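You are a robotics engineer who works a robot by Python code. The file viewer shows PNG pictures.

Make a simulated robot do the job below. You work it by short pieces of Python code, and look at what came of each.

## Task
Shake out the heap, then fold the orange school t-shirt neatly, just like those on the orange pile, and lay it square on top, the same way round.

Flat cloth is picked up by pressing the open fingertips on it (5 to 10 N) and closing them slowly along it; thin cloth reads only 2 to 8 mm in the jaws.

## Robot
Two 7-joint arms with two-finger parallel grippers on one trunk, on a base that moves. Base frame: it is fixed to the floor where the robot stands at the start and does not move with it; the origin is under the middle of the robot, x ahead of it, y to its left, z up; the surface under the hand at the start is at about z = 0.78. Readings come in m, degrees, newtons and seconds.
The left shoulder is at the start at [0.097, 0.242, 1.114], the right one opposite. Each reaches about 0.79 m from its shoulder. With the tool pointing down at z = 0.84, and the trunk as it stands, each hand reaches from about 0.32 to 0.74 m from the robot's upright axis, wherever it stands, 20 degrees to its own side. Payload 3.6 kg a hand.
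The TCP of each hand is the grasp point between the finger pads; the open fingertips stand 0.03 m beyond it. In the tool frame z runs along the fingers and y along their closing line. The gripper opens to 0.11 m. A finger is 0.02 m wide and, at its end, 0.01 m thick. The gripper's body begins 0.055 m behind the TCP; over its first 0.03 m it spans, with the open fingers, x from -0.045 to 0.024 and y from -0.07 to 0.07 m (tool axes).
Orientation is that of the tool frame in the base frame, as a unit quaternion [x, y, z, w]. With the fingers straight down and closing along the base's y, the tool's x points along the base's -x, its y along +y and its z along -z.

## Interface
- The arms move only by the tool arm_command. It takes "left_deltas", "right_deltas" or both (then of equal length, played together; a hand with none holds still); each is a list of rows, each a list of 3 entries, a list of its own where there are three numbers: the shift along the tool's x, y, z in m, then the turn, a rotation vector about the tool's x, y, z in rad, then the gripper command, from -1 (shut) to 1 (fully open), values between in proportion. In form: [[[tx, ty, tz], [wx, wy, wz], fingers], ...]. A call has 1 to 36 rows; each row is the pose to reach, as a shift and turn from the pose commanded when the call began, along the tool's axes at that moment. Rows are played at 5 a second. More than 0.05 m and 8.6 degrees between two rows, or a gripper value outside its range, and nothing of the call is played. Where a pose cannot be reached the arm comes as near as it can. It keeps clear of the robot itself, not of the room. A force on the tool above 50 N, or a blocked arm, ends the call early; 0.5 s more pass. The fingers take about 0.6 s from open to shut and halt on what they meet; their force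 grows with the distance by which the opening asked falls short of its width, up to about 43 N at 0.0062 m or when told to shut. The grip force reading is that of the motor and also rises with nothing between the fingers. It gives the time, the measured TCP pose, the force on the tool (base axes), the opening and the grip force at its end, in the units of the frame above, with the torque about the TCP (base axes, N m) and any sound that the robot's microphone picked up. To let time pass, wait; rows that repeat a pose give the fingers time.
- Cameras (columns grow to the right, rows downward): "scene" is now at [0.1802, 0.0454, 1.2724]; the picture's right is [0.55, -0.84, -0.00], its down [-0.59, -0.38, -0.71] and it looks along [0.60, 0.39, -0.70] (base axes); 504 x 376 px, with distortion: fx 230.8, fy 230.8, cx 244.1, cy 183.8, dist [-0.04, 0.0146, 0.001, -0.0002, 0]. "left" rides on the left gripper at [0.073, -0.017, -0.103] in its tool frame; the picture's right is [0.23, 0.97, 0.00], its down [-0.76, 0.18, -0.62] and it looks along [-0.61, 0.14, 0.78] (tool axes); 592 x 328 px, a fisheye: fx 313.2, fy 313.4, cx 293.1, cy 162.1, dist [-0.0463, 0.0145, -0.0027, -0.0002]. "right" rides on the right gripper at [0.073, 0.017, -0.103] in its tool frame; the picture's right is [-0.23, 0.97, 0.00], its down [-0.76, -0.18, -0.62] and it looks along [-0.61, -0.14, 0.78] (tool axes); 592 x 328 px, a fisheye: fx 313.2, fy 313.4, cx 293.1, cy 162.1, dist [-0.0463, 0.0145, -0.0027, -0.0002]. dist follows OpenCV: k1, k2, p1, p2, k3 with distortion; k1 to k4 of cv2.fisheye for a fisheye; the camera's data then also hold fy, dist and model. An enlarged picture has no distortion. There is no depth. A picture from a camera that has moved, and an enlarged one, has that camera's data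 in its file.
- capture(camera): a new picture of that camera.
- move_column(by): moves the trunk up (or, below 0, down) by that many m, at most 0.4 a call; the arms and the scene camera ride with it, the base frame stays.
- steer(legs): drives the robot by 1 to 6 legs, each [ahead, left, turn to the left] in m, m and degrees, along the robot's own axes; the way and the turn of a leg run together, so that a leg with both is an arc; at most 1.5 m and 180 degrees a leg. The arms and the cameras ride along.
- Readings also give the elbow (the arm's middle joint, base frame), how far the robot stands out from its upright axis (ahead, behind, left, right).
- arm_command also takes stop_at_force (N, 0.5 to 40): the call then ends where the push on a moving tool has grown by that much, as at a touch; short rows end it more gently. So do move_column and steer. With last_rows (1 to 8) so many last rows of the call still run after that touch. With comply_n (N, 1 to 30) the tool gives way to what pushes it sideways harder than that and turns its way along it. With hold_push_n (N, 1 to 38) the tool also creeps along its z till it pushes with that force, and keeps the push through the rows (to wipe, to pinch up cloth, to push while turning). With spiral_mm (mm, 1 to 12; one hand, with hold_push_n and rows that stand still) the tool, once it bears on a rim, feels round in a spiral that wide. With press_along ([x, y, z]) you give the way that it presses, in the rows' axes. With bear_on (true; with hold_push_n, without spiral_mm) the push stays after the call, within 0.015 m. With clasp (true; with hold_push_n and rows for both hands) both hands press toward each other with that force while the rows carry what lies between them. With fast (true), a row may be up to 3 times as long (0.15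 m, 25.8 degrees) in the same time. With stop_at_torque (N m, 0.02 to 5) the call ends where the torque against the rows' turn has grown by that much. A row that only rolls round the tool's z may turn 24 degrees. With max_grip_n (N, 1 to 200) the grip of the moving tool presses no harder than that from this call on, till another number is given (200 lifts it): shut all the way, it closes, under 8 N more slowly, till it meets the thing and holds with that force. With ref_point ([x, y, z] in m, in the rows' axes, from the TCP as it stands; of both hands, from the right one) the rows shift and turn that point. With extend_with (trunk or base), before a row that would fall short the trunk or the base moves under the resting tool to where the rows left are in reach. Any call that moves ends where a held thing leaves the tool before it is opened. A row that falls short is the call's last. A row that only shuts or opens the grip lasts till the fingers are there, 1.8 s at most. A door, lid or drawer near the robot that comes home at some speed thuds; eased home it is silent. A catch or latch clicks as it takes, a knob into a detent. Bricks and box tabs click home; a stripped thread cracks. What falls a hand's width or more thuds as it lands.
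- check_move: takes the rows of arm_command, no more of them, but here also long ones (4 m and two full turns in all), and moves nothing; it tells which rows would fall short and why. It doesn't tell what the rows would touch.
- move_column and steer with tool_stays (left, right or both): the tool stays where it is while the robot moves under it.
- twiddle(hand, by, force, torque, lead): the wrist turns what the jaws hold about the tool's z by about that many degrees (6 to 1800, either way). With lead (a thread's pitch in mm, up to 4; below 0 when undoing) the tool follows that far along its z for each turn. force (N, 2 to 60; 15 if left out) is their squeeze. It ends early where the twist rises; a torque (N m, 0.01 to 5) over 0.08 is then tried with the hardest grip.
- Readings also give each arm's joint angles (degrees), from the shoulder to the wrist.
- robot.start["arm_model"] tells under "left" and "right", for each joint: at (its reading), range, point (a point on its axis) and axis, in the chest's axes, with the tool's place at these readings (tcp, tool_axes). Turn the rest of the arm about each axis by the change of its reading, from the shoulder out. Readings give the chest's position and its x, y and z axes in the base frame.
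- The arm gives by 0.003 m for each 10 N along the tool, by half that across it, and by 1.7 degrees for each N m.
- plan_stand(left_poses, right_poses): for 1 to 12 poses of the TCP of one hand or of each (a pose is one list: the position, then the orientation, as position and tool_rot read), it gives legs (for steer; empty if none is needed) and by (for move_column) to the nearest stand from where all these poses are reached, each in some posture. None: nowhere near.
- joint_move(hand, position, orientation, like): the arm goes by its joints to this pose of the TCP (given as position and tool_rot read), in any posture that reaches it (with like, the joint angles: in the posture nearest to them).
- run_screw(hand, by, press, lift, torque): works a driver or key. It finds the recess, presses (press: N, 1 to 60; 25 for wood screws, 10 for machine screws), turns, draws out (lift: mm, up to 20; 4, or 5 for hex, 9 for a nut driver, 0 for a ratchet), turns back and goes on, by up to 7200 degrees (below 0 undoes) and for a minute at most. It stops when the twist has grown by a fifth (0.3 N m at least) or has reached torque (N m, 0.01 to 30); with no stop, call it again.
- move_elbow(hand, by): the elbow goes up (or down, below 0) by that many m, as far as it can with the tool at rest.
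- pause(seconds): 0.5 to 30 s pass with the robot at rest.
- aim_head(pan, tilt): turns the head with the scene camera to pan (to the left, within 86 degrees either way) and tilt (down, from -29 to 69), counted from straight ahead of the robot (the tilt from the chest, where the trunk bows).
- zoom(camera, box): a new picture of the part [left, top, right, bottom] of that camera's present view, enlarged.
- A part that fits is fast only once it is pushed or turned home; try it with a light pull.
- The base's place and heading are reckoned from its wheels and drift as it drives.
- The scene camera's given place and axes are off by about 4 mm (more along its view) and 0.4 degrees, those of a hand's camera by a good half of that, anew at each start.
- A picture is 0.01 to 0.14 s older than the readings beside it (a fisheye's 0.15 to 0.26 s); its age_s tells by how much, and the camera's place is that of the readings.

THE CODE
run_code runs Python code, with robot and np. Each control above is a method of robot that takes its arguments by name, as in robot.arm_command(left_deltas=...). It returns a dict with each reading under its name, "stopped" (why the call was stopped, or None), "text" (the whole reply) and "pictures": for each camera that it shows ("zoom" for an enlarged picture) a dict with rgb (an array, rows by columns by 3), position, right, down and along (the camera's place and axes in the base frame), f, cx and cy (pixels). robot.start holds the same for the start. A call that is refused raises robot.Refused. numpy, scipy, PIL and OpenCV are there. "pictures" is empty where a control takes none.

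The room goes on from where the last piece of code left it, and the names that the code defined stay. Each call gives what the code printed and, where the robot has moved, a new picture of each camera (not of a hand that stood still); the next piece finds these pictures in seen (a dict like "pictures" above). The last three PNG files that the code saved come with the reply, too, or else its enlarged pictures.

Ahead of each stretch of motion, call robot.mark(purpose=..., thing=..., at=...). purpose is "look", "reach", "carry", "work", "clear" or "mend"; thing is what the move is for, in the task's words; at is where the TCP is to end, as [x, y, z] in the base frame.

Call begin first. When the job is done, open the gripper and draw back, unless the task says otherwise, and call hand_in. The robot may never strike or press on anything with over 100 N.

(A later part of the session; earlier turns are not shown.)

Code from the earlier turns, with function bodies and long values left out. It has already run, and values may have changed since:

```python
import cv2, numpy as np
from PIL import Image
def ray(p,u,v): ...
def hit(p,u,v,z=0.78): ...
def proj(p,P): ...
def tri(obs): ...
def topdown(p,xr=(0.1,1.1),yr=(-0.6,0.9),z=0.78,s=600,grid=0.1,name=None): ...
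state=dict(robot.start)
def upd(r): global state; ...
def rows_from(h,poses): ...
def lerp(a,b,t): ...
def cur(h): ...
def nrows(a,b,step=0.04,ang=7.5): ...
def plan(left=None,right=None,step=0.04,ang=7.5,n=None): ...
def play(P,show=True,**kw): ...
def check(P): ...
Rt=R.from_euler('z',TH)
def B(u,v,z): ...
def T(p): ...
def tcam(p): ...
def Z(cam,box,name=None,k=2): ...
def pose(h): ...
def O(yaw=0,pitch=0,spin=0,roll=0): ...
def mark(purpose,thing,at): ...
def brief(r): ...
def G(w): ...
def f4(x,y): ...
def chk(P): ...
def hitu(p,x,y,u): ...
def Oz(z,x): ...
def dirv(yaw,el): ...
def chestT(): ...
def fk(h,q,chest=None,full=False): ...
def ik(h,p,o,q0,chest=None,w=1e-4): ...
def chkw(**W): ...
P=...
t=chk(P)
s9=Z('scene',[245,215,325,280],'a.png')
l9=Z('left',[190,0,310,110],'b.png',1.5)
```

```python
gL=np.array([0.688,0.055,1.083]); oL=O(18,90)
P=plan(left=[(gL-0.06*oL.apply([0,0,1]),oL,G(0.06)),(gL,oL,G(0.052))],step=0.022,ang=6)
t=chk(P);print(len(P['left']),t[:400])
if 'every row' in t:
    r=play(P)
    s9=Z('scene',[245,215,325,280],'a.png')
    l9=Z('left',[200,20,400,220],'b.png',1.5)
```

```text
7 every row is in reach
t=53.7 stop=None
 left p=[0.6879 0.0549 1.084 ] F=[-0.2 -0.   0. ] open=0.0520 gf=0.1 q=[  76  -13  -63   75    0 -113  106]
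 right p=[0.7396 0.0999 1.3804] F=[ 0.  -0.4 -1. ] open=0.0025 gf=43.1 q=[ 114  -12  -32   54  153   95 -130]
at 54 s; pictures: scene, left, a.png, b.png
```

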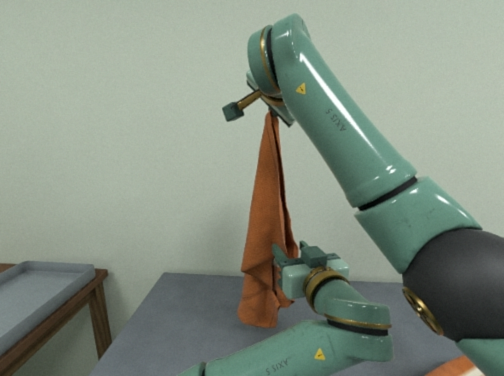

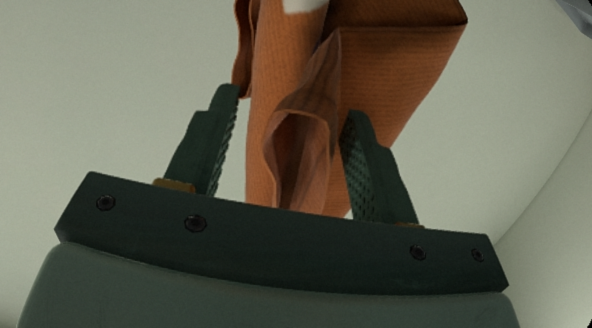

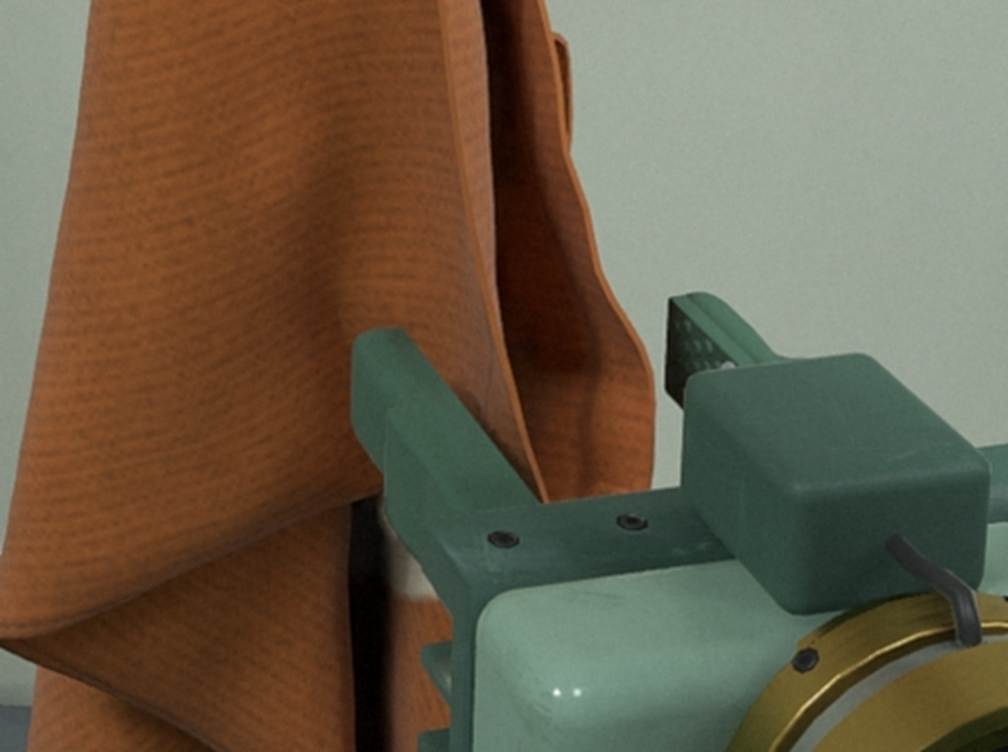

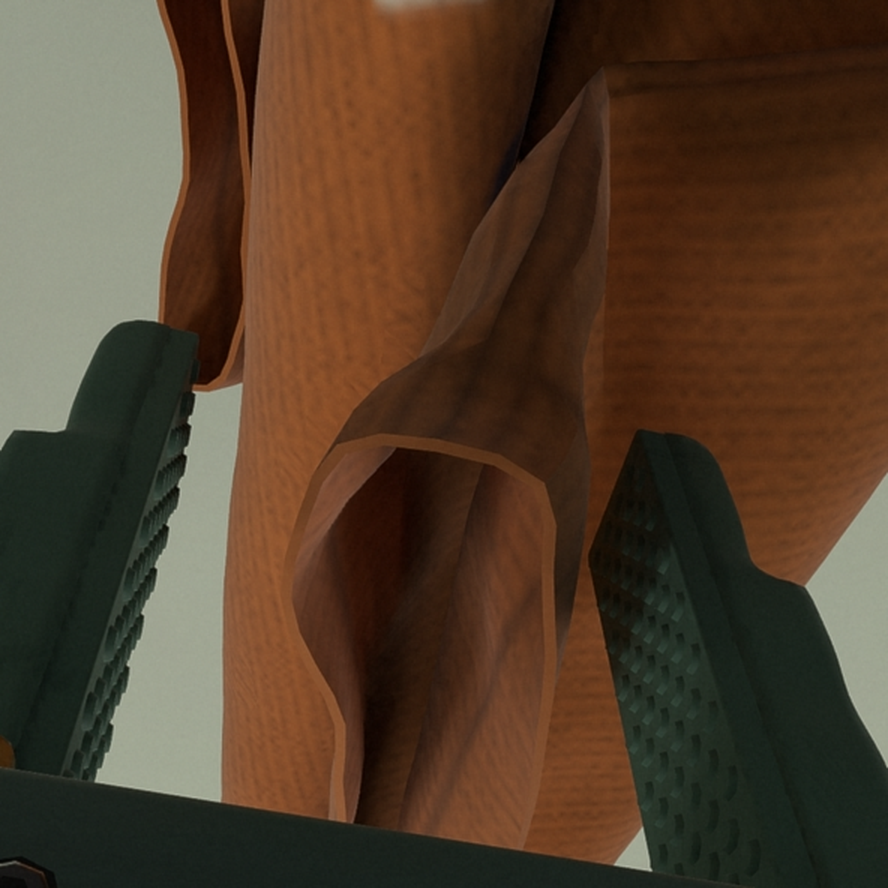

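```python
r=play(plan(left=[(gL+[0,0.002,0],oL,G(0.03)),(None,None,-1)],n=[1,1]))
P=plan(left=[([0.66,0.20,1.17],O(0,80,30),-1),([0.66,0.27,1.27],O(0,70,60),-1),([0.66,0.285,1.35],O(0,60,90),-1)],
       right=[([0.72,0.06,1.38],O(0,75,60),-1),([0.69,0.02,1.37],O(0,68,75),-1),([0.66,0.0,1.35],O(0,60,90),-1)],step=0.03,ang=7)
print([round(float(np.linalg.norm(a[0]-b[0])),3) for a,b in zip(P['left'],P['right'])])
t=chk(P);print(len(P['left']),t[:400])
if 'every row' in t and r['left_opening']>0.001:
    mark('work','orange t-shirt: spread by the hem corners',[0.66,0.285,1.35])
    r=play(P,)
```

```text
t=55.0 stop=None
 left p=[0.6882 0.0568 1.0824] F=[0.  0.3 0.1] open=0.0025 gf=43.1 q=[  76  -13  -63   75    0 -113  105]
 right p=[0.7398 0.0998 1.3802] F=[ 0.2 -0.6 -0.9] open=0.0025 gf=43.4 q=[ 114  -12  -32   54  153   95 -130]
[0.288, 0.275, 0.264, 0.258, 0.257, 0.259, 0.254, 0.252, 0.255, 0.261, 0.271, 0.27, 0.271, 0.274, 0.279, 0.285]
16 every row is in reach
t=58.9 stop=None
 left p=[0.66   0.2854 1.3496] F=[-0.   0.2 -0.1] open=0.0025 gf=42.8 q=[ 118   21  -44   82   92 -131   -5]
 right p=[0.6603 0.0013 1.3499] F=[ 0.2 -0.2 -0.7] open=0.0025 gf=42.9 q=[ 111    0  -26   78  136  148 -123]
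at 59 s; pictures: scene, right, left
```

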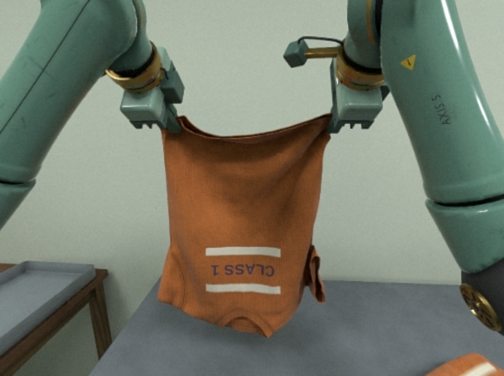

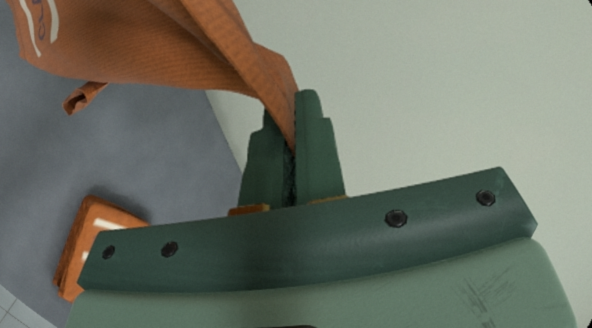

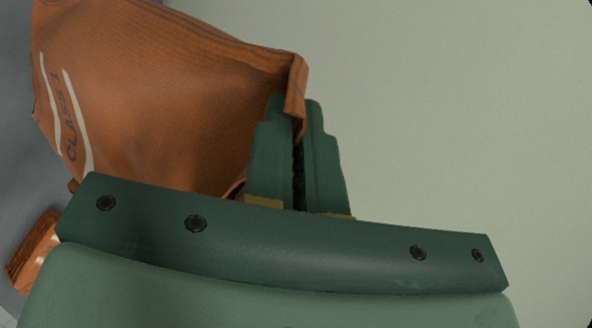

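```python
s10=Z('scene',[140,215,345,350],'a.png')
s11=Z('scene',[140,90,350,200],'b.png')
for nm,(x,y) in dict(hemmid=(240,138),neckL=(225,323),neckR=(268,337),stripeL=(206,251),stripeR=(281,252)).items(): print(nm,hitu(tcam(seen['scene']),x,y,0.69))
```

```text
hemmid [0.69   0.1655 1.3177]
neckL [0.69   0.2021 0.8978]
neckR [0.69   0.102  0.8678]
stripeL [0.69   0.2399 1.0794]
stripeR [0.69   0.0804 1.0852]
at 62 s; pictures: a.png, b.png
```

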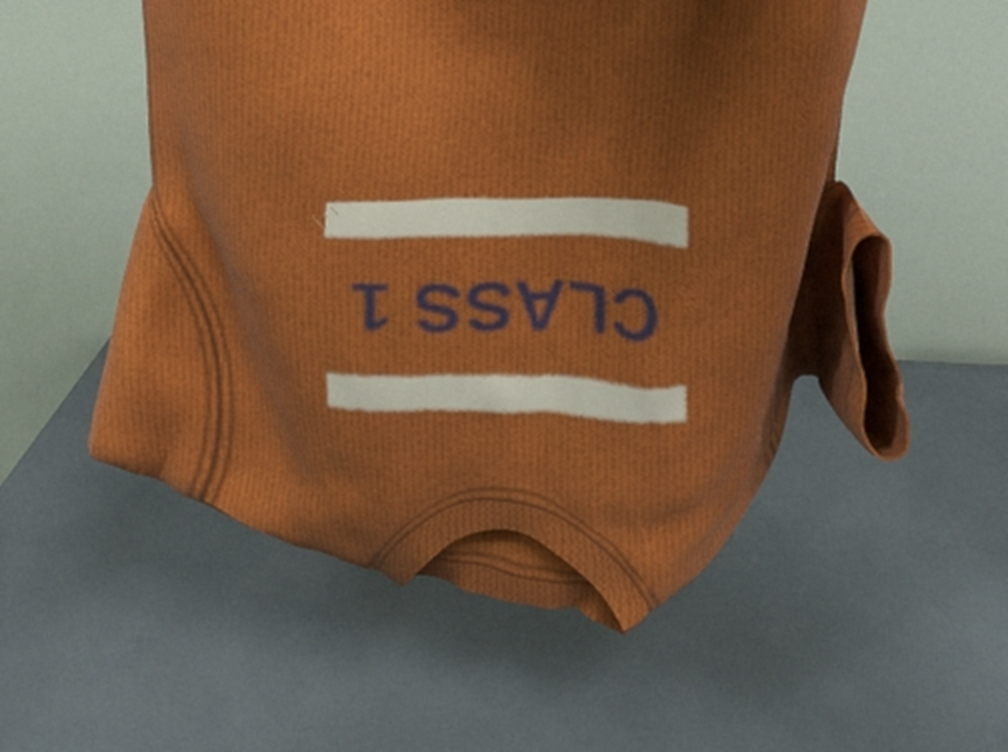

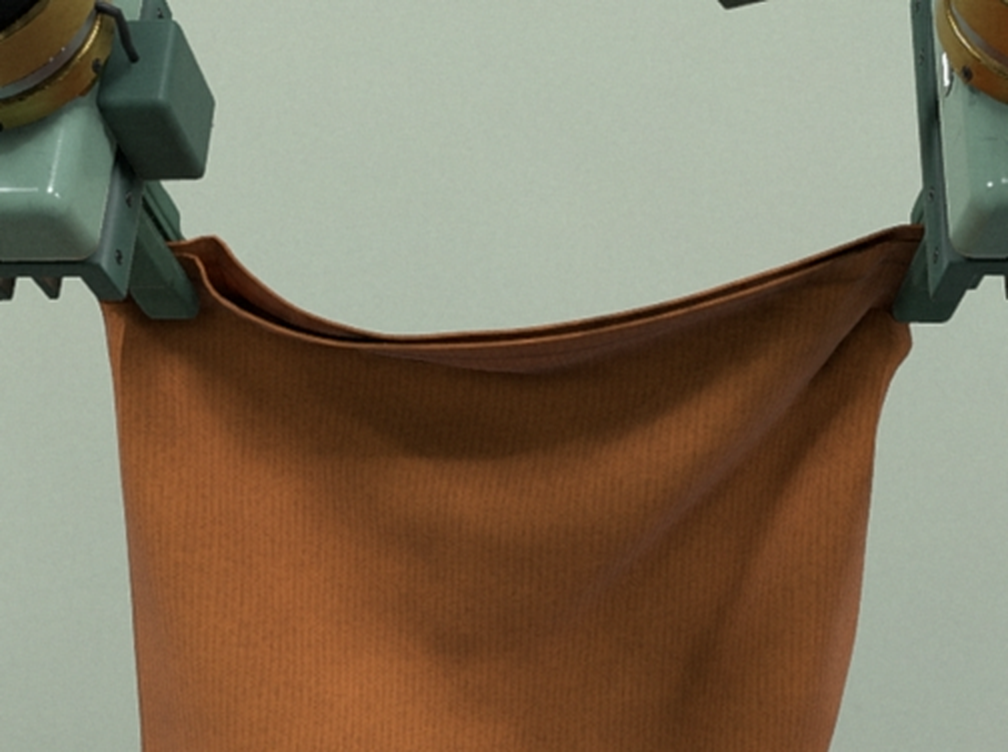

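```python
oT=O(0,60,90)
def both(u,z,half=0.151,vc=0.145,o=None):
    o=o or oT
    return (np.array([u,vc+half,z]),o,-1),(np.array([u,vc-half,z]),o,-1)
def seq(L):
    return {'left':[a for a,b in L],'right':[b for a,b in L]}
r=play(seq([both(0.66,1.35,0.147),both(0.66,1.35,0.151)]))
L=[]
for k in range(3):
    L+=[both(0.68,1.41),both(0.68,1.41),both(0.65,1.31),both(0.65,1.31)]
L+=[both(0.66,1.34),both(0.66,1.34)]
P=seq(L); t=chk(P); print(t[:300])
if 'every row' in t:
    mark('work','orange t-shirt: shake out',[0.66,0.296,1.34])
    r=play(P,fast=True)
    r=upd(robot.pause(seconds=1.0))
    s10=Z('scene',[130,215,355,350],'a.png')
    s11=Z('scene',[140,90,350,200],'b.png')
```

```text
t=62.8 stop=None
 left p=[0.6607 0.295  1.3503] F=[ 0.1 -0.1  0. ] open=0.0025 gf=43.0 q=[ 117   22  -43   82   92 -131   -6]
 right p=[ 0.6597 -0.0064  1.3494] F=[-0.1  0.  -0.8] open=0.0025 gf=43.2 q=[ 111    1  -26   79  136  149 -124]
every row is in reach
t=66.9 stop=None
 left p=[0.6601 0.2968 1.3396] F=[-0.3 -0.2 -0.1] open=0.0025 gf=43.8 q=[ 115   22  -41   84   92 -133   -5]
 right p=[ 0.6606 -0.0058  1.3398] F=[-0.1 -0.2 -0.8] open=0.0025 gf=43.1 q=[ 108    0  -24   81  133  150 -125]
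at 69 s; pictures: scene, right, left, a.png, b.png
```

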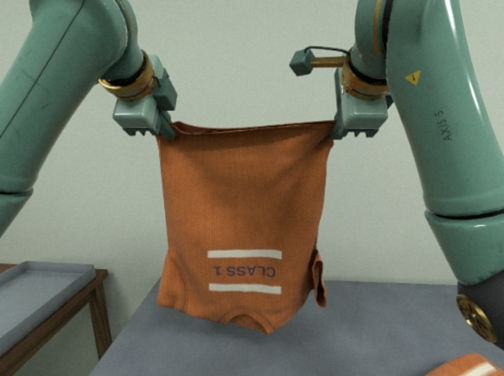

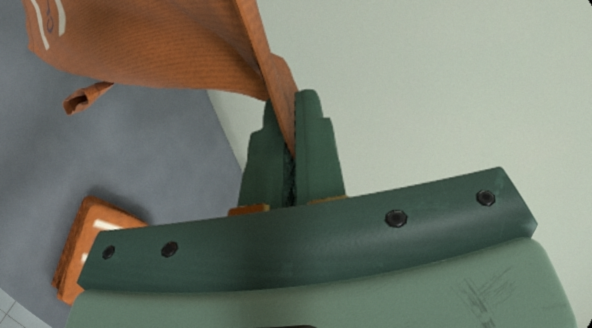

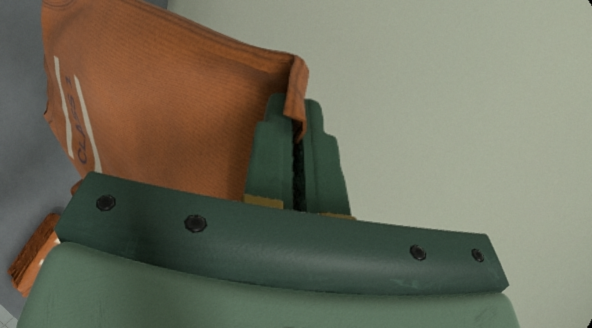

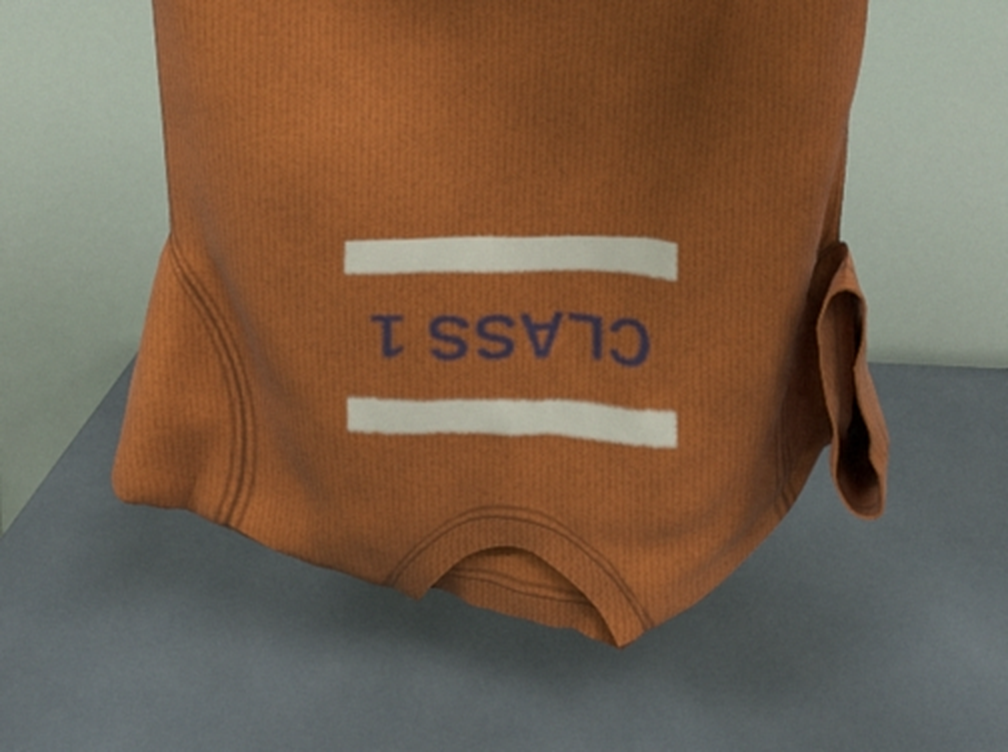

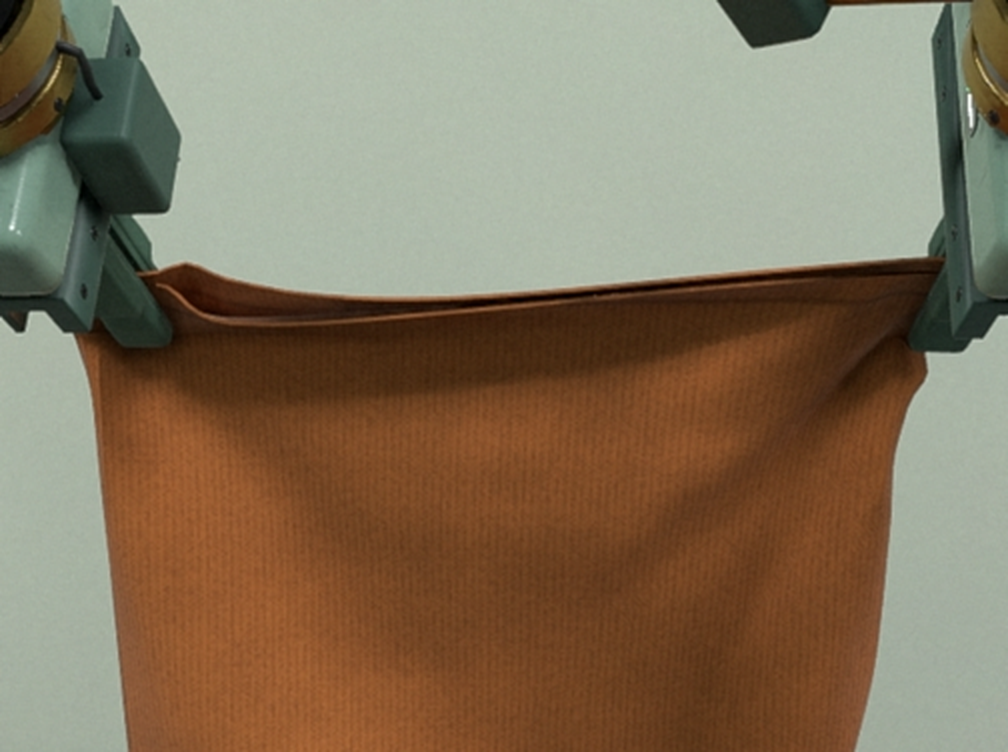

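```python
def lay(uend,pend,zend=0.822):
    K=[(0.85,1.27,75),(0.78,1.19,65),(0.55,0.98,40),(uend,zend,pend)]
    return dict(left=[both(u,z,0.152,0.12,O(0,p,90))[0] for u,z,p in K],right=[both(u,z,0.152,0.12,O(0,p,90))[1] for u,z,p in K])
for ue,pe in((0.345,10),(0.35,0),(0.38,10),(0.40,15),(0.42,20),(0.44,30)):
    P=plan(**lay(ue,pe),step=0.04)
    print(ue,pe,len(P['left']),chk(P)[:520],'\n')
```

```text
0.345 10 24 left hand would fall short: row 21, 22, 23, 24 (row 21: joint 4 at its end (1 is at the shoulder); short by 0.006 m and 0.0 degrees; the last pose is in reach with the trunk moved by 0.05 m; with extend_with the robot looks for a place from which the rows are in reach)
right hand would fall short: row 22, 23, 24 (row 22: joint 4, 6 at its end (1 is at the shoulder); short by 0.021 m and 2.0 degrees; the last pose is in reach with the trunk moved by 0.05 m; with extend_with the robot looks for a place from which the 

0.35 0 24 every row is in reach 

0.38 10 23 every row is in reach 

0.4 15 23 every row is in reach 

0.42 20 23 every row is in reach 

0.44 30 22 every row is in reach
at 73 s; pictures: scene
```

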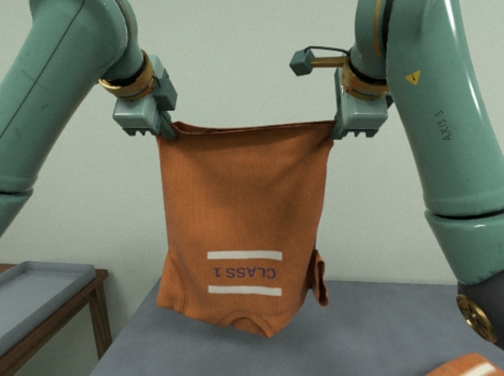

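```python
P=plan(**lay(0.45,30,0.865),step=0.04)
t=chk(P);print(t[:200])
if 'every row' in t:
    mark('carry','orange t-shirt: lay flat face down',[0.45,0.272,0.865])
    r=play(P)
    r=upd(robot.aim_head(pan=0,tilt=50))
```

```text
every row is in reach
t=77.8 stop=None
 left p=[0.4493 0.273  0.8655] F=[ 0.  -0.4  0.1] open=0.0025 gf=43.1 q=[  57   44  -65  144   80 -132   36]
 right p=[ 0.4505 -0.0332  0.8656] F=[ 0.1  0.4 -0.4] open=0.0025 gf=43.0 q=[ 40  30 -49 142 130 158 -96]
at 79 s; pictures: scene, right, left
```

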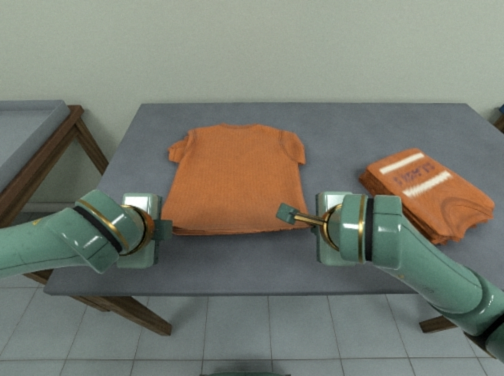

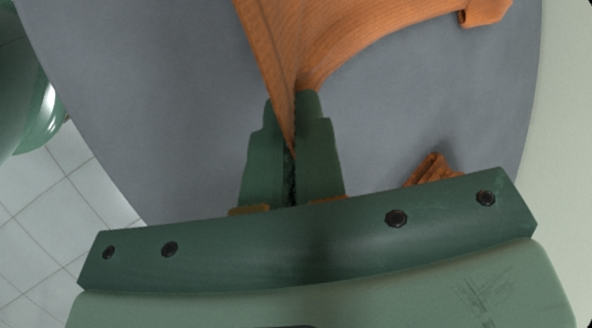

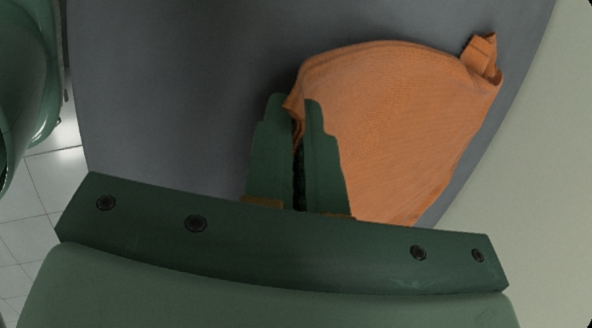

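```python
a1=Z('scene',[150,110,320,240],'a.png')
a2=Z('left',[440,20,520,100],None); a3=Z('right',[440,0,530,50],None)
a4=Z('scene',[158,115,218,175],None); a5=Z('scene',[260,115,320,175],None)
def tile(ims,name,hh=592):
    L=[np.array(Image.fromarray(i['rgb'] if isinstance(i,dict) else i).resize((int((i['rgb'] if isinstance(i,dict) else i).shape[1]*hh/(i['rgb'] if isinstance(i,dict) else i).shape[0]),hh),Image.LANCZOS)) for i in ims]
    Image.fromarray(np.hstack(L)).save(name)
tile([a4,a5],'b.png'); tile([a2,a3],'c.png')
sc=tcam(seen['scene'])
for nm,uv in dict(nl=(44,293),n2=(250,294),n3=(400,294),neckL=(222,124),neckR=(262,124),shL=(188,131),shR=(292,132),pitL=(178,166),pitR=(298,166)).items(): print(nm,hit(sc,*uv,0.785))
```

```text
nl [0.3481 0.5047 0.785 ]
n2 [0.3527 0.0969 0.785 ]
n3 [ 0.3527 -0.1987  0.785 ]
neckL [0.9049 0.1901 0.785 ]
neckR [0.9061 0.0505 0.785 ]
shL [0.8649 0.3025 0.785 ]
shR [ 0.8622 -0.0486  0.785 ]
pitL [0.6994 0.3041 0.785 ]
pitR [ 0.7022 -0.0458  0.785 ]
at 79 s; pictures: a.png, b.png, c.png
```

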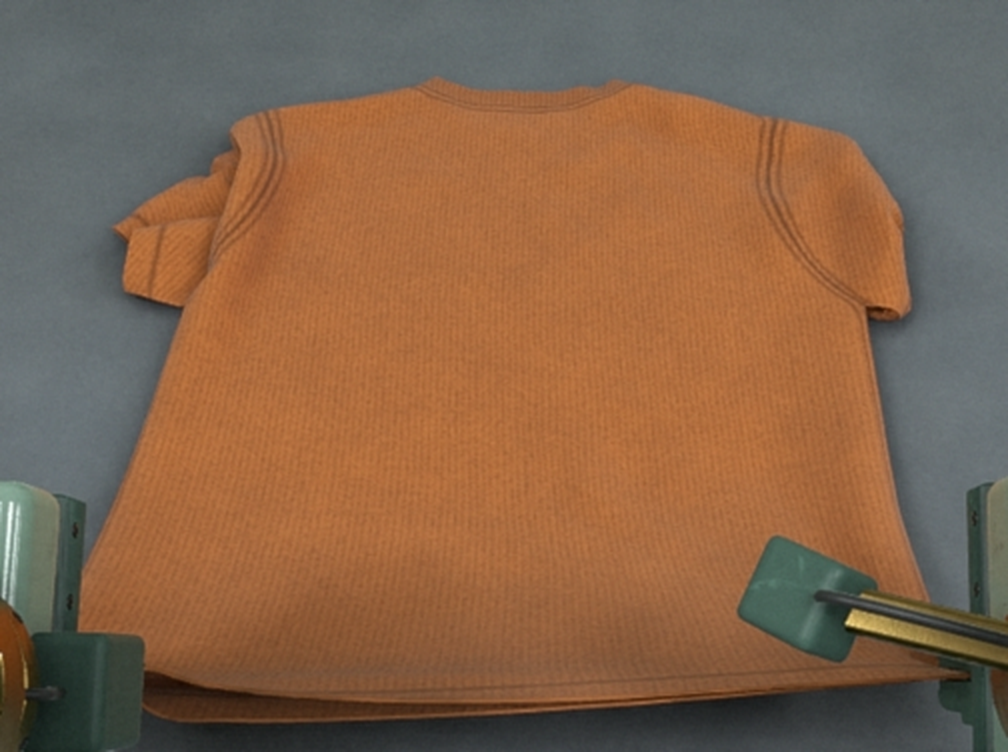

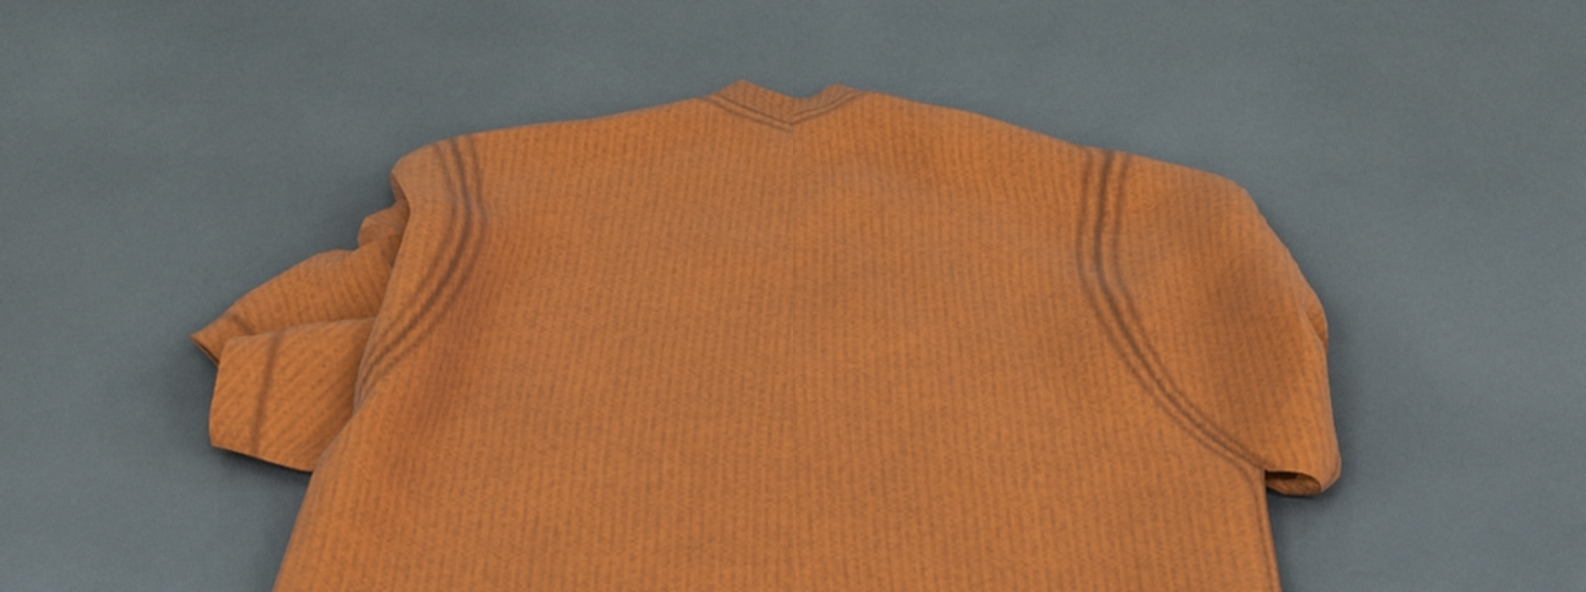

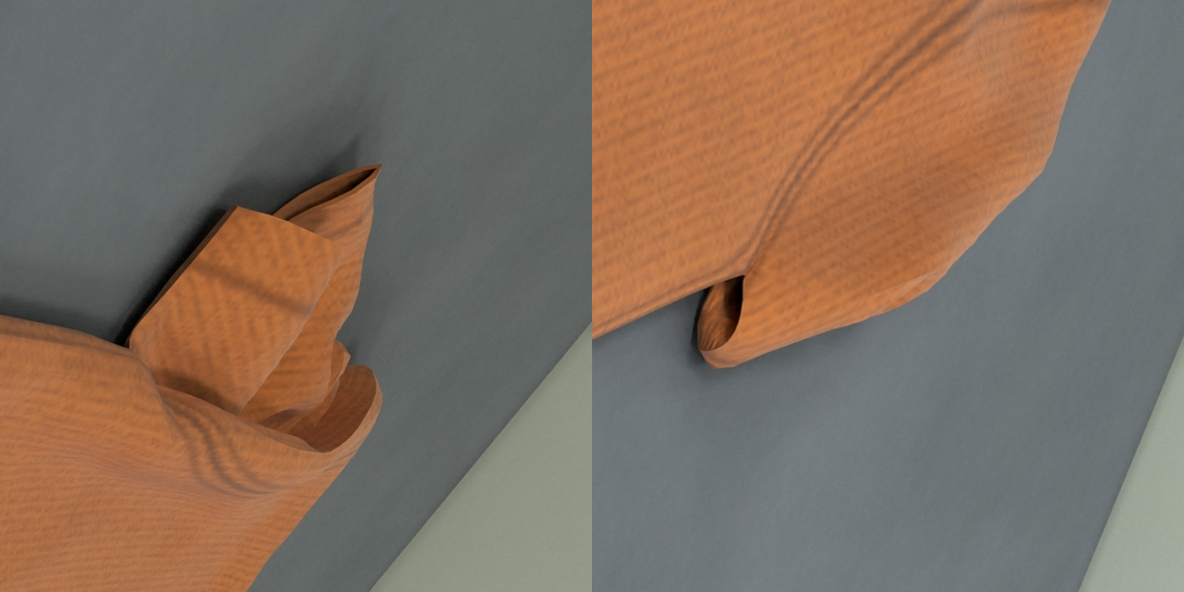

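```python
K=[(0.395,0.845,12),(0.352,0.824,0)]
P=plan(left=[both(u,z,0.153,0.12,O(0,p,90))[0] for u,z,p in K],right=[both(u,z,0.153,0.12,O(0,p,90))[1] for u,z,p in K],step=0.025,ang=6)
t=chk(P);print(t[:600])
if 'every row' in t:
    mark('carry','orange t-shirt: lay flat face down',[0.352,0.273,0.824])
    r=play(P)
```

```text
every row is in reach
t=81.6 stop=None
 left p=[0.3516 0.2729 0.8246] F=[0.4 0.2 0.1] open=0.0025 gf=43.0 q=[  59   46  -71  142  109 -131   45]
 right p=[ 0.353  -0.0335  0.8238] F=[-0.   0.5 -0.2] open=0.0025 gf=43.3 q=[ 44  35 -57 141 159 164 -81]
at 82 s; pictures: scene, right, left
```

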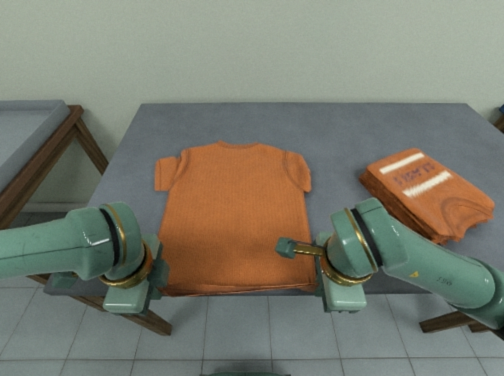

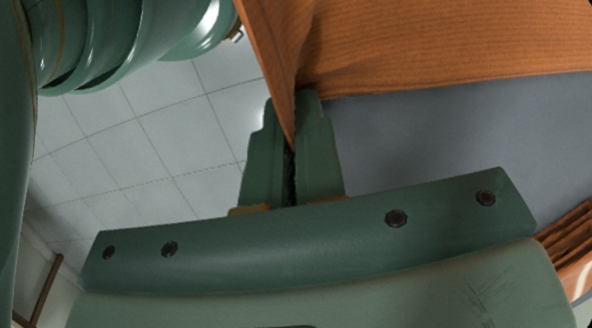

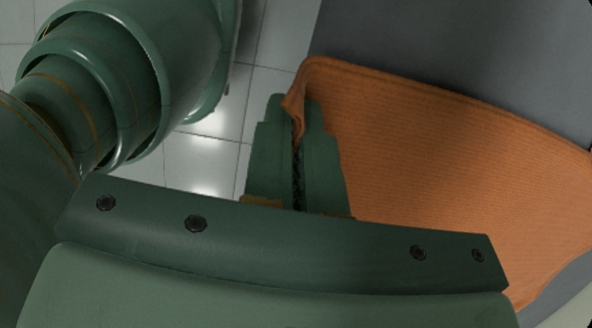

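```python
pl,ol=pose('left');pr_,or_=pose('right')
WL=[(pl+[0,0,0.003],None,G(0.03)),(pl+[0.0,0.0,0.05],None,G(0.05)),([0.45,0.33,0.94],O(0,5,60),G(0.05)),([0.60,0.385,0.93],O(0,0,0),G(0.05))]
WR=[(pr_+[0,0,0.003],None,G(0.03)),(pr_+[0.0,0.0,0.05],None,G(0.05)),([0.45,-0.07,0.94],O(0,5,90),G(0.05)),([0.60,-0.10,0.93],O(0,0,90),G(0.05))]
P=plan(left=WL,right=WR,step=0.035,ang=8)
t=chk(P);print(len(P['left']),t[:600])
for sp in (0,20,45,135,180):
    print(sp,chkw(right=[(pr_+[0,0,0.05],or_,0),([0.45,-0.07,0.94],O(0,5,(90+sp)/2),0),([0.60,-0.10,0.93],O(0,0,sp),0),([0.66,-0.08,0.82],O(0,0,sp),0),([0.66,0.05,0.93],O(0,0,sp),0),([0.66,0.15,0.83],O(0,10,sp),0)])[:200])
```

```text
15 left hand would fall short: row 3 (row 3: joint 4 at its end (1 is at the shoulder); short by 0.024 m and 0.0 degrees; another posture of the arm reaches the last pose; with extend_with the robot looks for a place from which the rows are in reach)
right hand would fall short: row 2, 3, 4, 5, 6, 7, 8, 9, 10, 11, 12, 13, 14, 15 (row 2: joint 4, 5, 6 at its end (1 is at the shoulder); short by 0.01 m and 0.0 degrees; another posture of the arm reaches the last pose; with extend_with the robot looks for a place from which the rows are in reach)
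0 right hand would fall short: row 1, 2, 3, 4, 5, 6 (row 1: joint 4, 5, 6 at its end (1 is at the shoulder); short by 0.034 m and 0.0 degrees; another posture of the arm reaches the last pose; with exte
20 right hand would fall short: row 1, 2, 3, 4, 5 (row 1: joint 4, 5, 6 at its end (1 is at the shoulder); short by 0.034 m and 0.0 degrees; another posture of the arm reaches the last pose; with extend_
45 right hand would fall short: row 1, 2, 3, 4 (row 1: joint 4, 5, 6 at its end (1 is at the shoulder); short by 0.034 m and 0.0 degrees; another posture of the arm reaches the last pose; with extend_wit
135 right hand would fall short: row 1, 2, 3, 4 (row 1: joint 4, 5, 6 at its end (1 is at the shoulder); short by 0.034 m and 0.0 degrees; another posture of the arm reaches the last pose; with extend_wit
180 right hand would fall short: row 1, 2, 3, 4 (row 1: joint 4, 5, 6 at its end (1 is at the shoulder); short by 0.034 m and 0.0 degrees; another posture of the arm reaches the last pose; with extend_wit
at 82 s; pictures: scene
```

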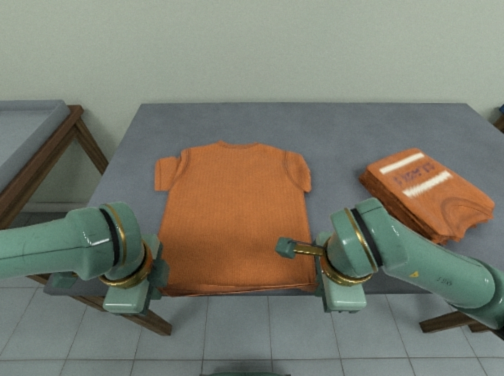

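```python
for du,dz,pit in((0.02,0.04,-5),(0.035,0.04,0),(0.03,0.04,5),(0.05,0.04,5)):
    WL=[(pl+[0,0,0.002],None,G(0.05)),(pl+[du,0.0,dz],O(0,pit,90),G(0.07)),([0.47,0.30,0.93],O(0,20,80),G(0.07))]
    WR=[(pr_+[0,0,0.002],None,G(0.05)),(pr_+[du,0.0,dz],O(0,pit,90),G(0.07)),([0.48,-0.04,0.93],O(0,25,90),G(0.07))]
    P=plan(left=WL,right=WR,step=0.03,ang=8)
    t=chk(P);print(du,dz,pit,len(P['left']),[x[:170] for x in t.split('\n')])
```

```text
0.02 0.04 -5 8 ['right hand would fall short: row 2, 3, 4, 5 (row 2: joint 5, 6 at its end (1 is at the shoulder); short by 0.011 m and 1.0 degrees; another posture of the arm reaches the']
0.035 0.04 0 7 ['right hand would fall short: row 2, 3, 4 (row 2: joint 5, 6 at its end (1 is at the shoulder); short by 0.005 m and 0.0 degrees; another posture of the arm reaches the la']
0.03 0.04 5 7 ['every row is in reach']
0.05 0.04 5 8 ['every row is in reach']
at 82 s; pictures: scene
```

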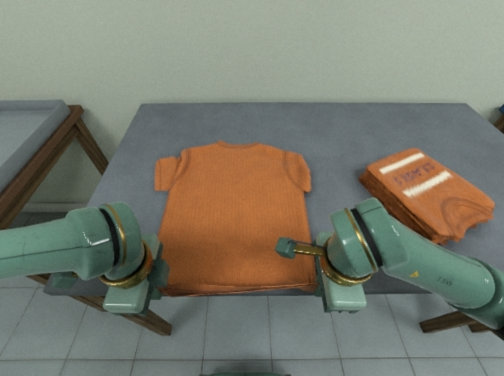

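```python
du,dz,pit=0.03,0.04,5
WL=[(pl+[0,0,0.002],None,G(0.04)),(pl+[du,0.0,dz],O(0,pit,90),G(0.07)),([0.47,0.30,0.93],O(0,20,80),G(0.07))]
WR=[(pr_+[0,0,0.002],None,G(0.04)),(pr_+[du,0.0,dz],O(0,pit,90),G(0.07)),([0.48,-0.04,0.93],O(0,25,90),G(0.07))]
P=plan(left=WL,right=WR,step=0.03,ang=8,n=[2,2,0])
mark('clear','orange t-shirt hem',[0.47,0.30,0.93])
r=play(P)
a1=Z('scene',[140,130,330,310],'a.png')
```

```text
t=83.6 stop=None
 left p=[0.4707 0.2998 0.9297] F=[-0.3  0.1 -0.1] open=0.0698 gf=0.0 q=[  73   48  -59  137  112 -134   46]
 right p=[ 0.4799 -0.0401  0.9308] F=[-0.  -0.1 -0.5] open=0.0702 gf=0.0 q=[ 65  35 -53 137 161 157 -82]
at 84 s; pictures: scene, right, left, a.png
```

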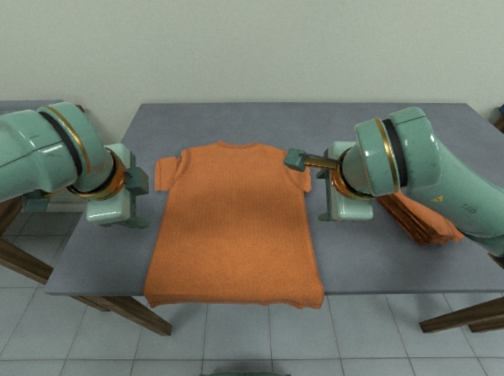

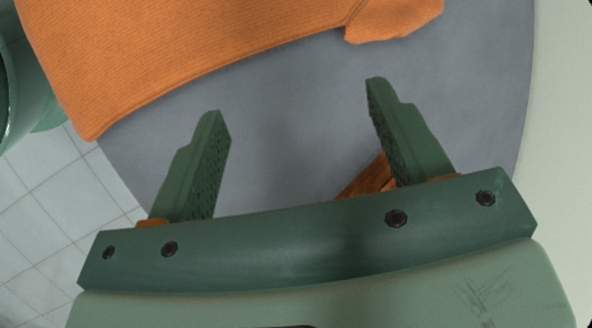

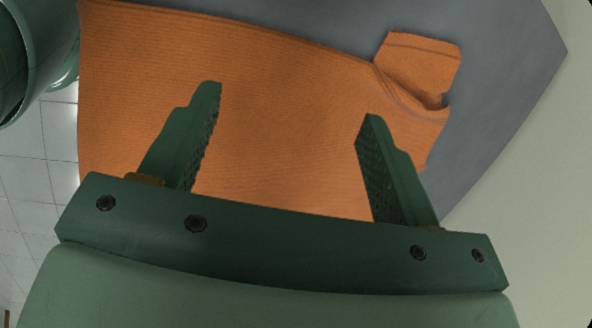

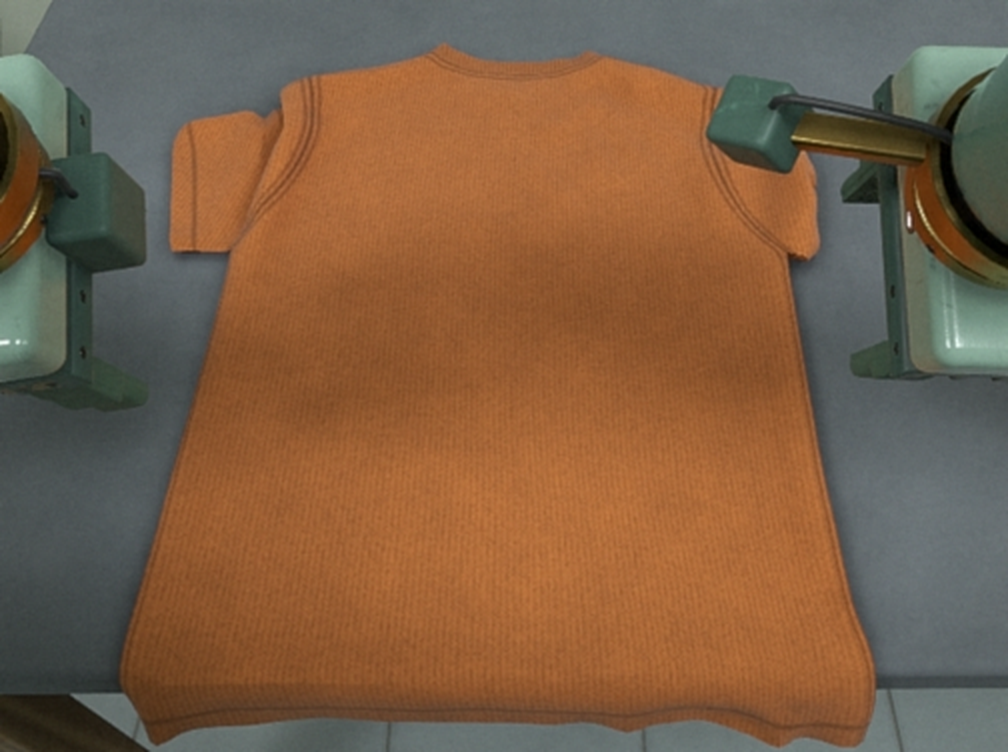

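```python
topdown(a1,xr=(0.28,0.85),yr=(-0.18,0.44),z=0.788,s=1600,grid=0.05,name='a.png')
b2=Z('left',[355,20,475,140],None); b3=Z('right',[325,0,455,70],None)
tile([b2,b3],'b.png',700)
b4=Z('right',[50,80,150,170],None); b5=Z('left',[50,0,150,90],None)
tile([b5,b4],'c.png',592)
print(tri([(a1,171/2,250/2),(tcam(seen['left']),390,33)]))
print(tri([(a1,228/2,255/2),(tcam(seen['left']),373,62)]))
print(tri([(a1,790/2,257/2),(tcam(seen['right']),345,27)]))
```

```text
(array([0.597 , 0.3413, 0.8016]), array([0.0005, 0.0005]))
(array([0.5992, 0.3077, 0.7965]), array([0.0019, 0.0019]))
(array([ 0.5863, -0.0372,  0.8109]), array([0.0025, 0.0025]))
at 84 s; pictures: a.png, b.png, c.png
```

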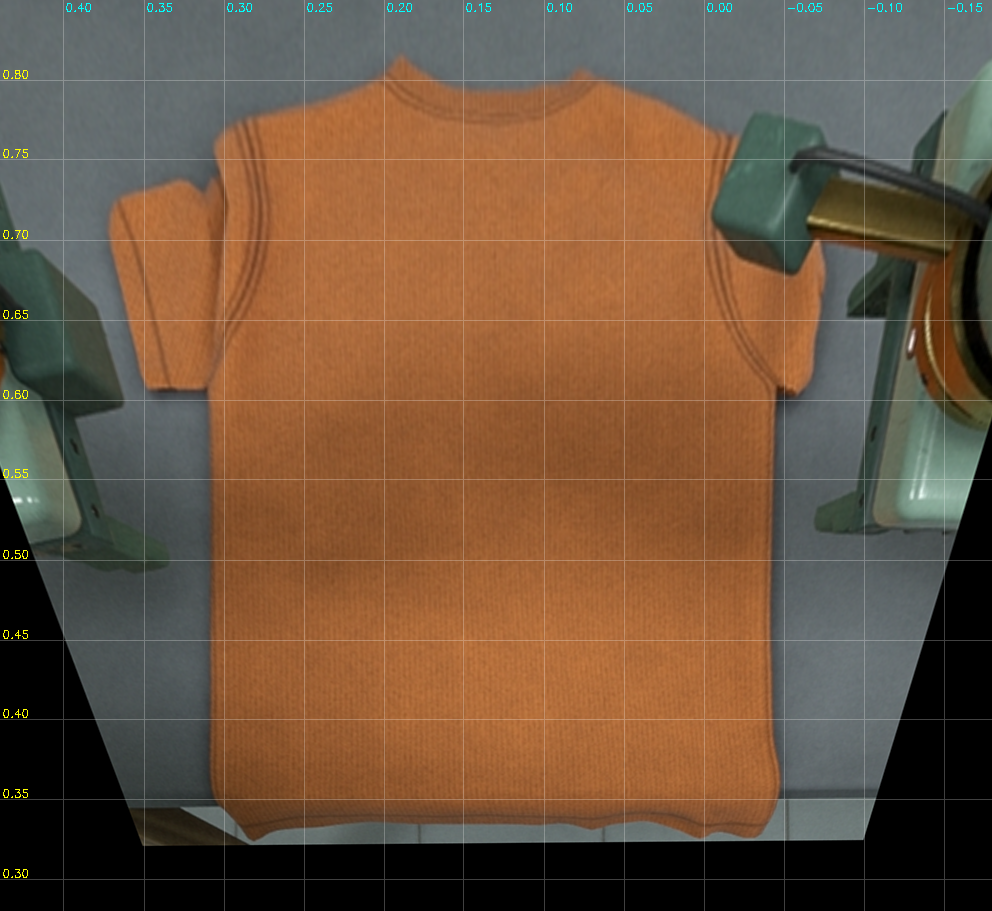

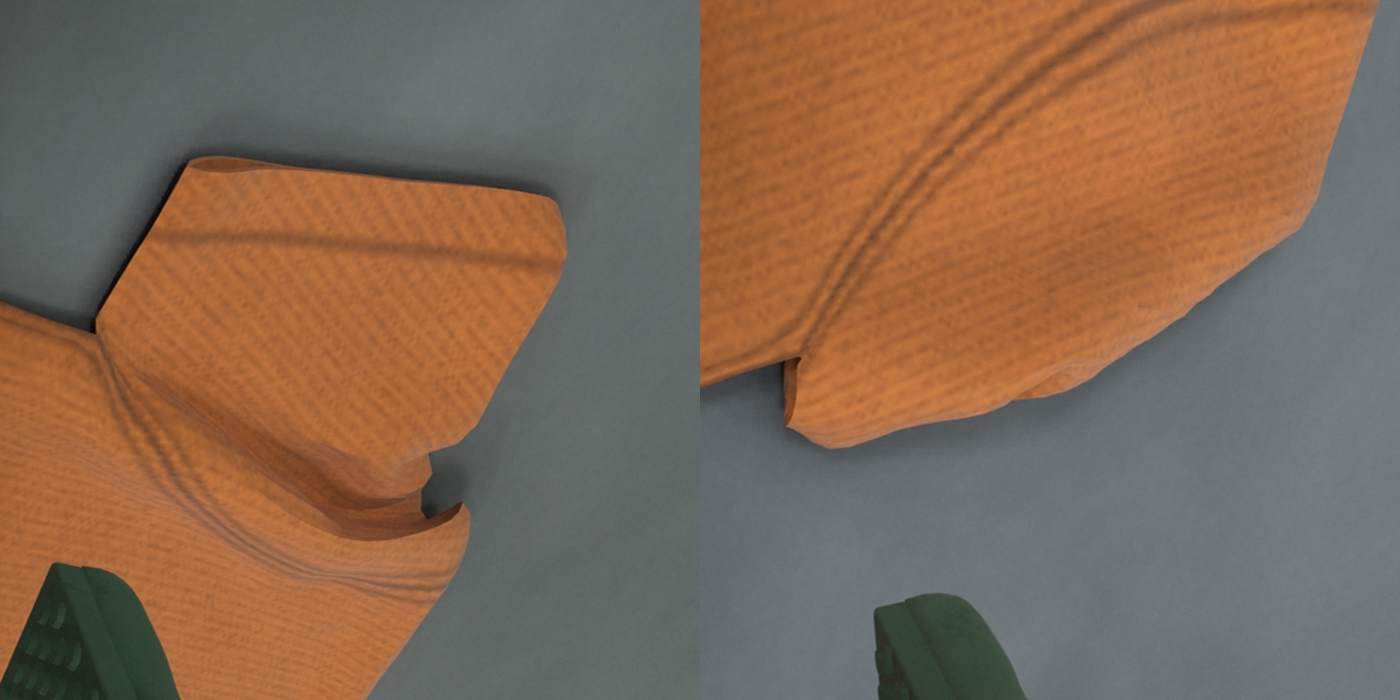

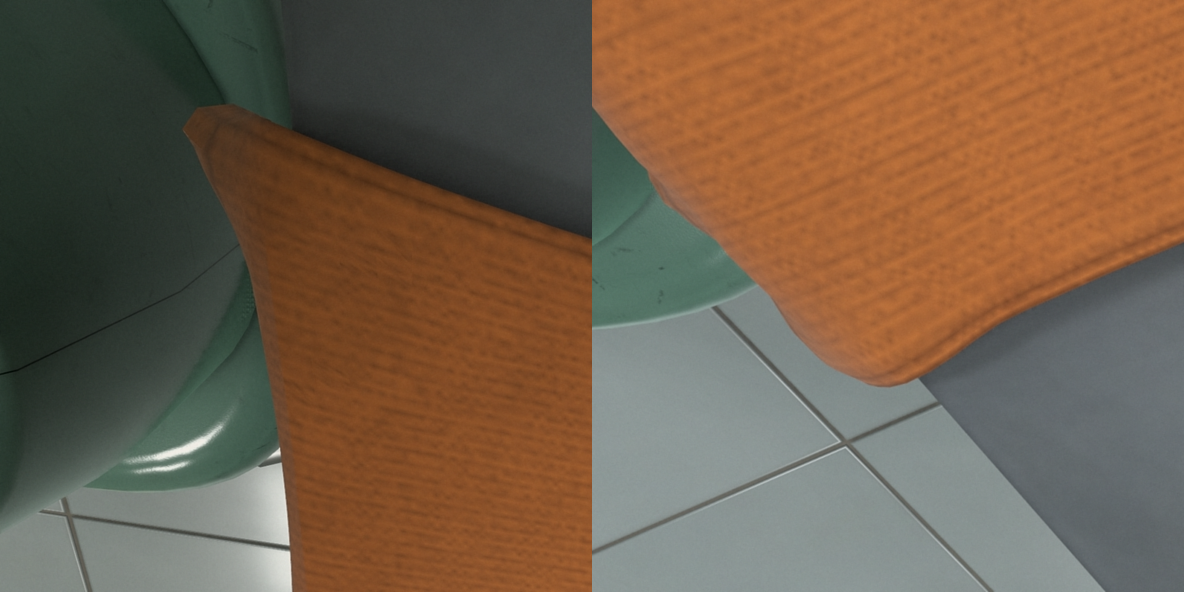

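```python
def hullz(h,q):
    p,o=fk(h,q); ptsl=[[0,.035,.03],[0,-.035,.03],[.024,.07,-.055],[.024,-.07,-.055],[-.045,.07,-.055],[-.045,-.07,-.055],[.1,0,-.1],[-.06,0,-.12]]
    W=p+o.apply(ptsl); return p,W[np.argmin(W[:,2])]
q0=np.array(state['right_joint angles'],float)
q1,e=ik('right',np.array([0.66,-0.06,0.95]),O(0,5,0),np.array([114,28,-100,80,134,-106,74.]));print(q1,e)
for t in np.linspace(0,1,11):
    q=q0+(q1-q0)*t; print(round(t,1),*hullz('right',q))
```

```text
[ 111.5898   27.7597 -100.7126   75.9404  126.1253  -99.1238   78.3292] 1.3539011651292757e-08
0.0 [ 0.4794 -0.04    0.9307] [ 0.4603 -0.0399  0.8887]
0.1 [ 0.5673 -0.0295  0.9743] [ 0.5668 -0.0273  0.9283]
0.2 [ 0.629  -0.0056  1.0349] [ 0.5555 -0.0471  0.9817]
0.3 [0.6595 0.0333 1.0946] [ 0.615  -0.0145  1.0193]
0.4 [0.6617 0.0828 1.135 ] [0.6501 0.0271 1.0531]
0.5 [0.6456 0.1317 1.1424] [0.6135 0.1156 1.0575]
0.6 [0.6251 0.1646 1.1136] [0.6038 0.123  1.0341]
0.7 [0.613  0.1661 1.0581] [0.5993 0.0981 0.9973]
0.8 [0.6166 0.1266 0.9963] [0.6275 0.1304 0.9516]
0.9 [0.635  0.0471 0.953 ] [0.6422 0.0304 0.9107]
1.0 [ 0.66 -0.06  0.95] [ 0.6626 -0.025   0.9201]
at 84 s; pictures: none, as the robot has not moved
```

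```python
def jmove(h,p,o,like):
    return upd(robot.joint_move(hand=h,position=[float(x) for x in B(*p)],orientation=[float(x) for x in (Rt*o).as_quat()],like=[float(x) for x in like]))
mark('reach','orange t-shirt, right sleeve',[0.69,-0.058,0.83])
try:
    r=jmove('right',[0.67,-0.06,0.92],O(0,5,0),q1); brief(r)
    c1=Z('right',[170,0,430,220],'a.png',1.5)
    c2=Z('scene',[255,130,345,205],'b.png')
except robot.Refused as e: print(e)
```

```text
t=89.6 stop=None
 left p=[0.4701 0.2996 0.9295] F=[-0.   0.2 -0.2] open=0.0698 gf=0.0 q=[  73   48  -59  137  112 -134   46]
 right p=[ 0.6701 -0.0601  0.9197] F=[ 0.   0.1 -0.3] open=0.0702 gf=0.0 q=[ 107   27 -100   73  122  -97   76]
at 90 s; pictures: scene, right, a.png, b.png
```

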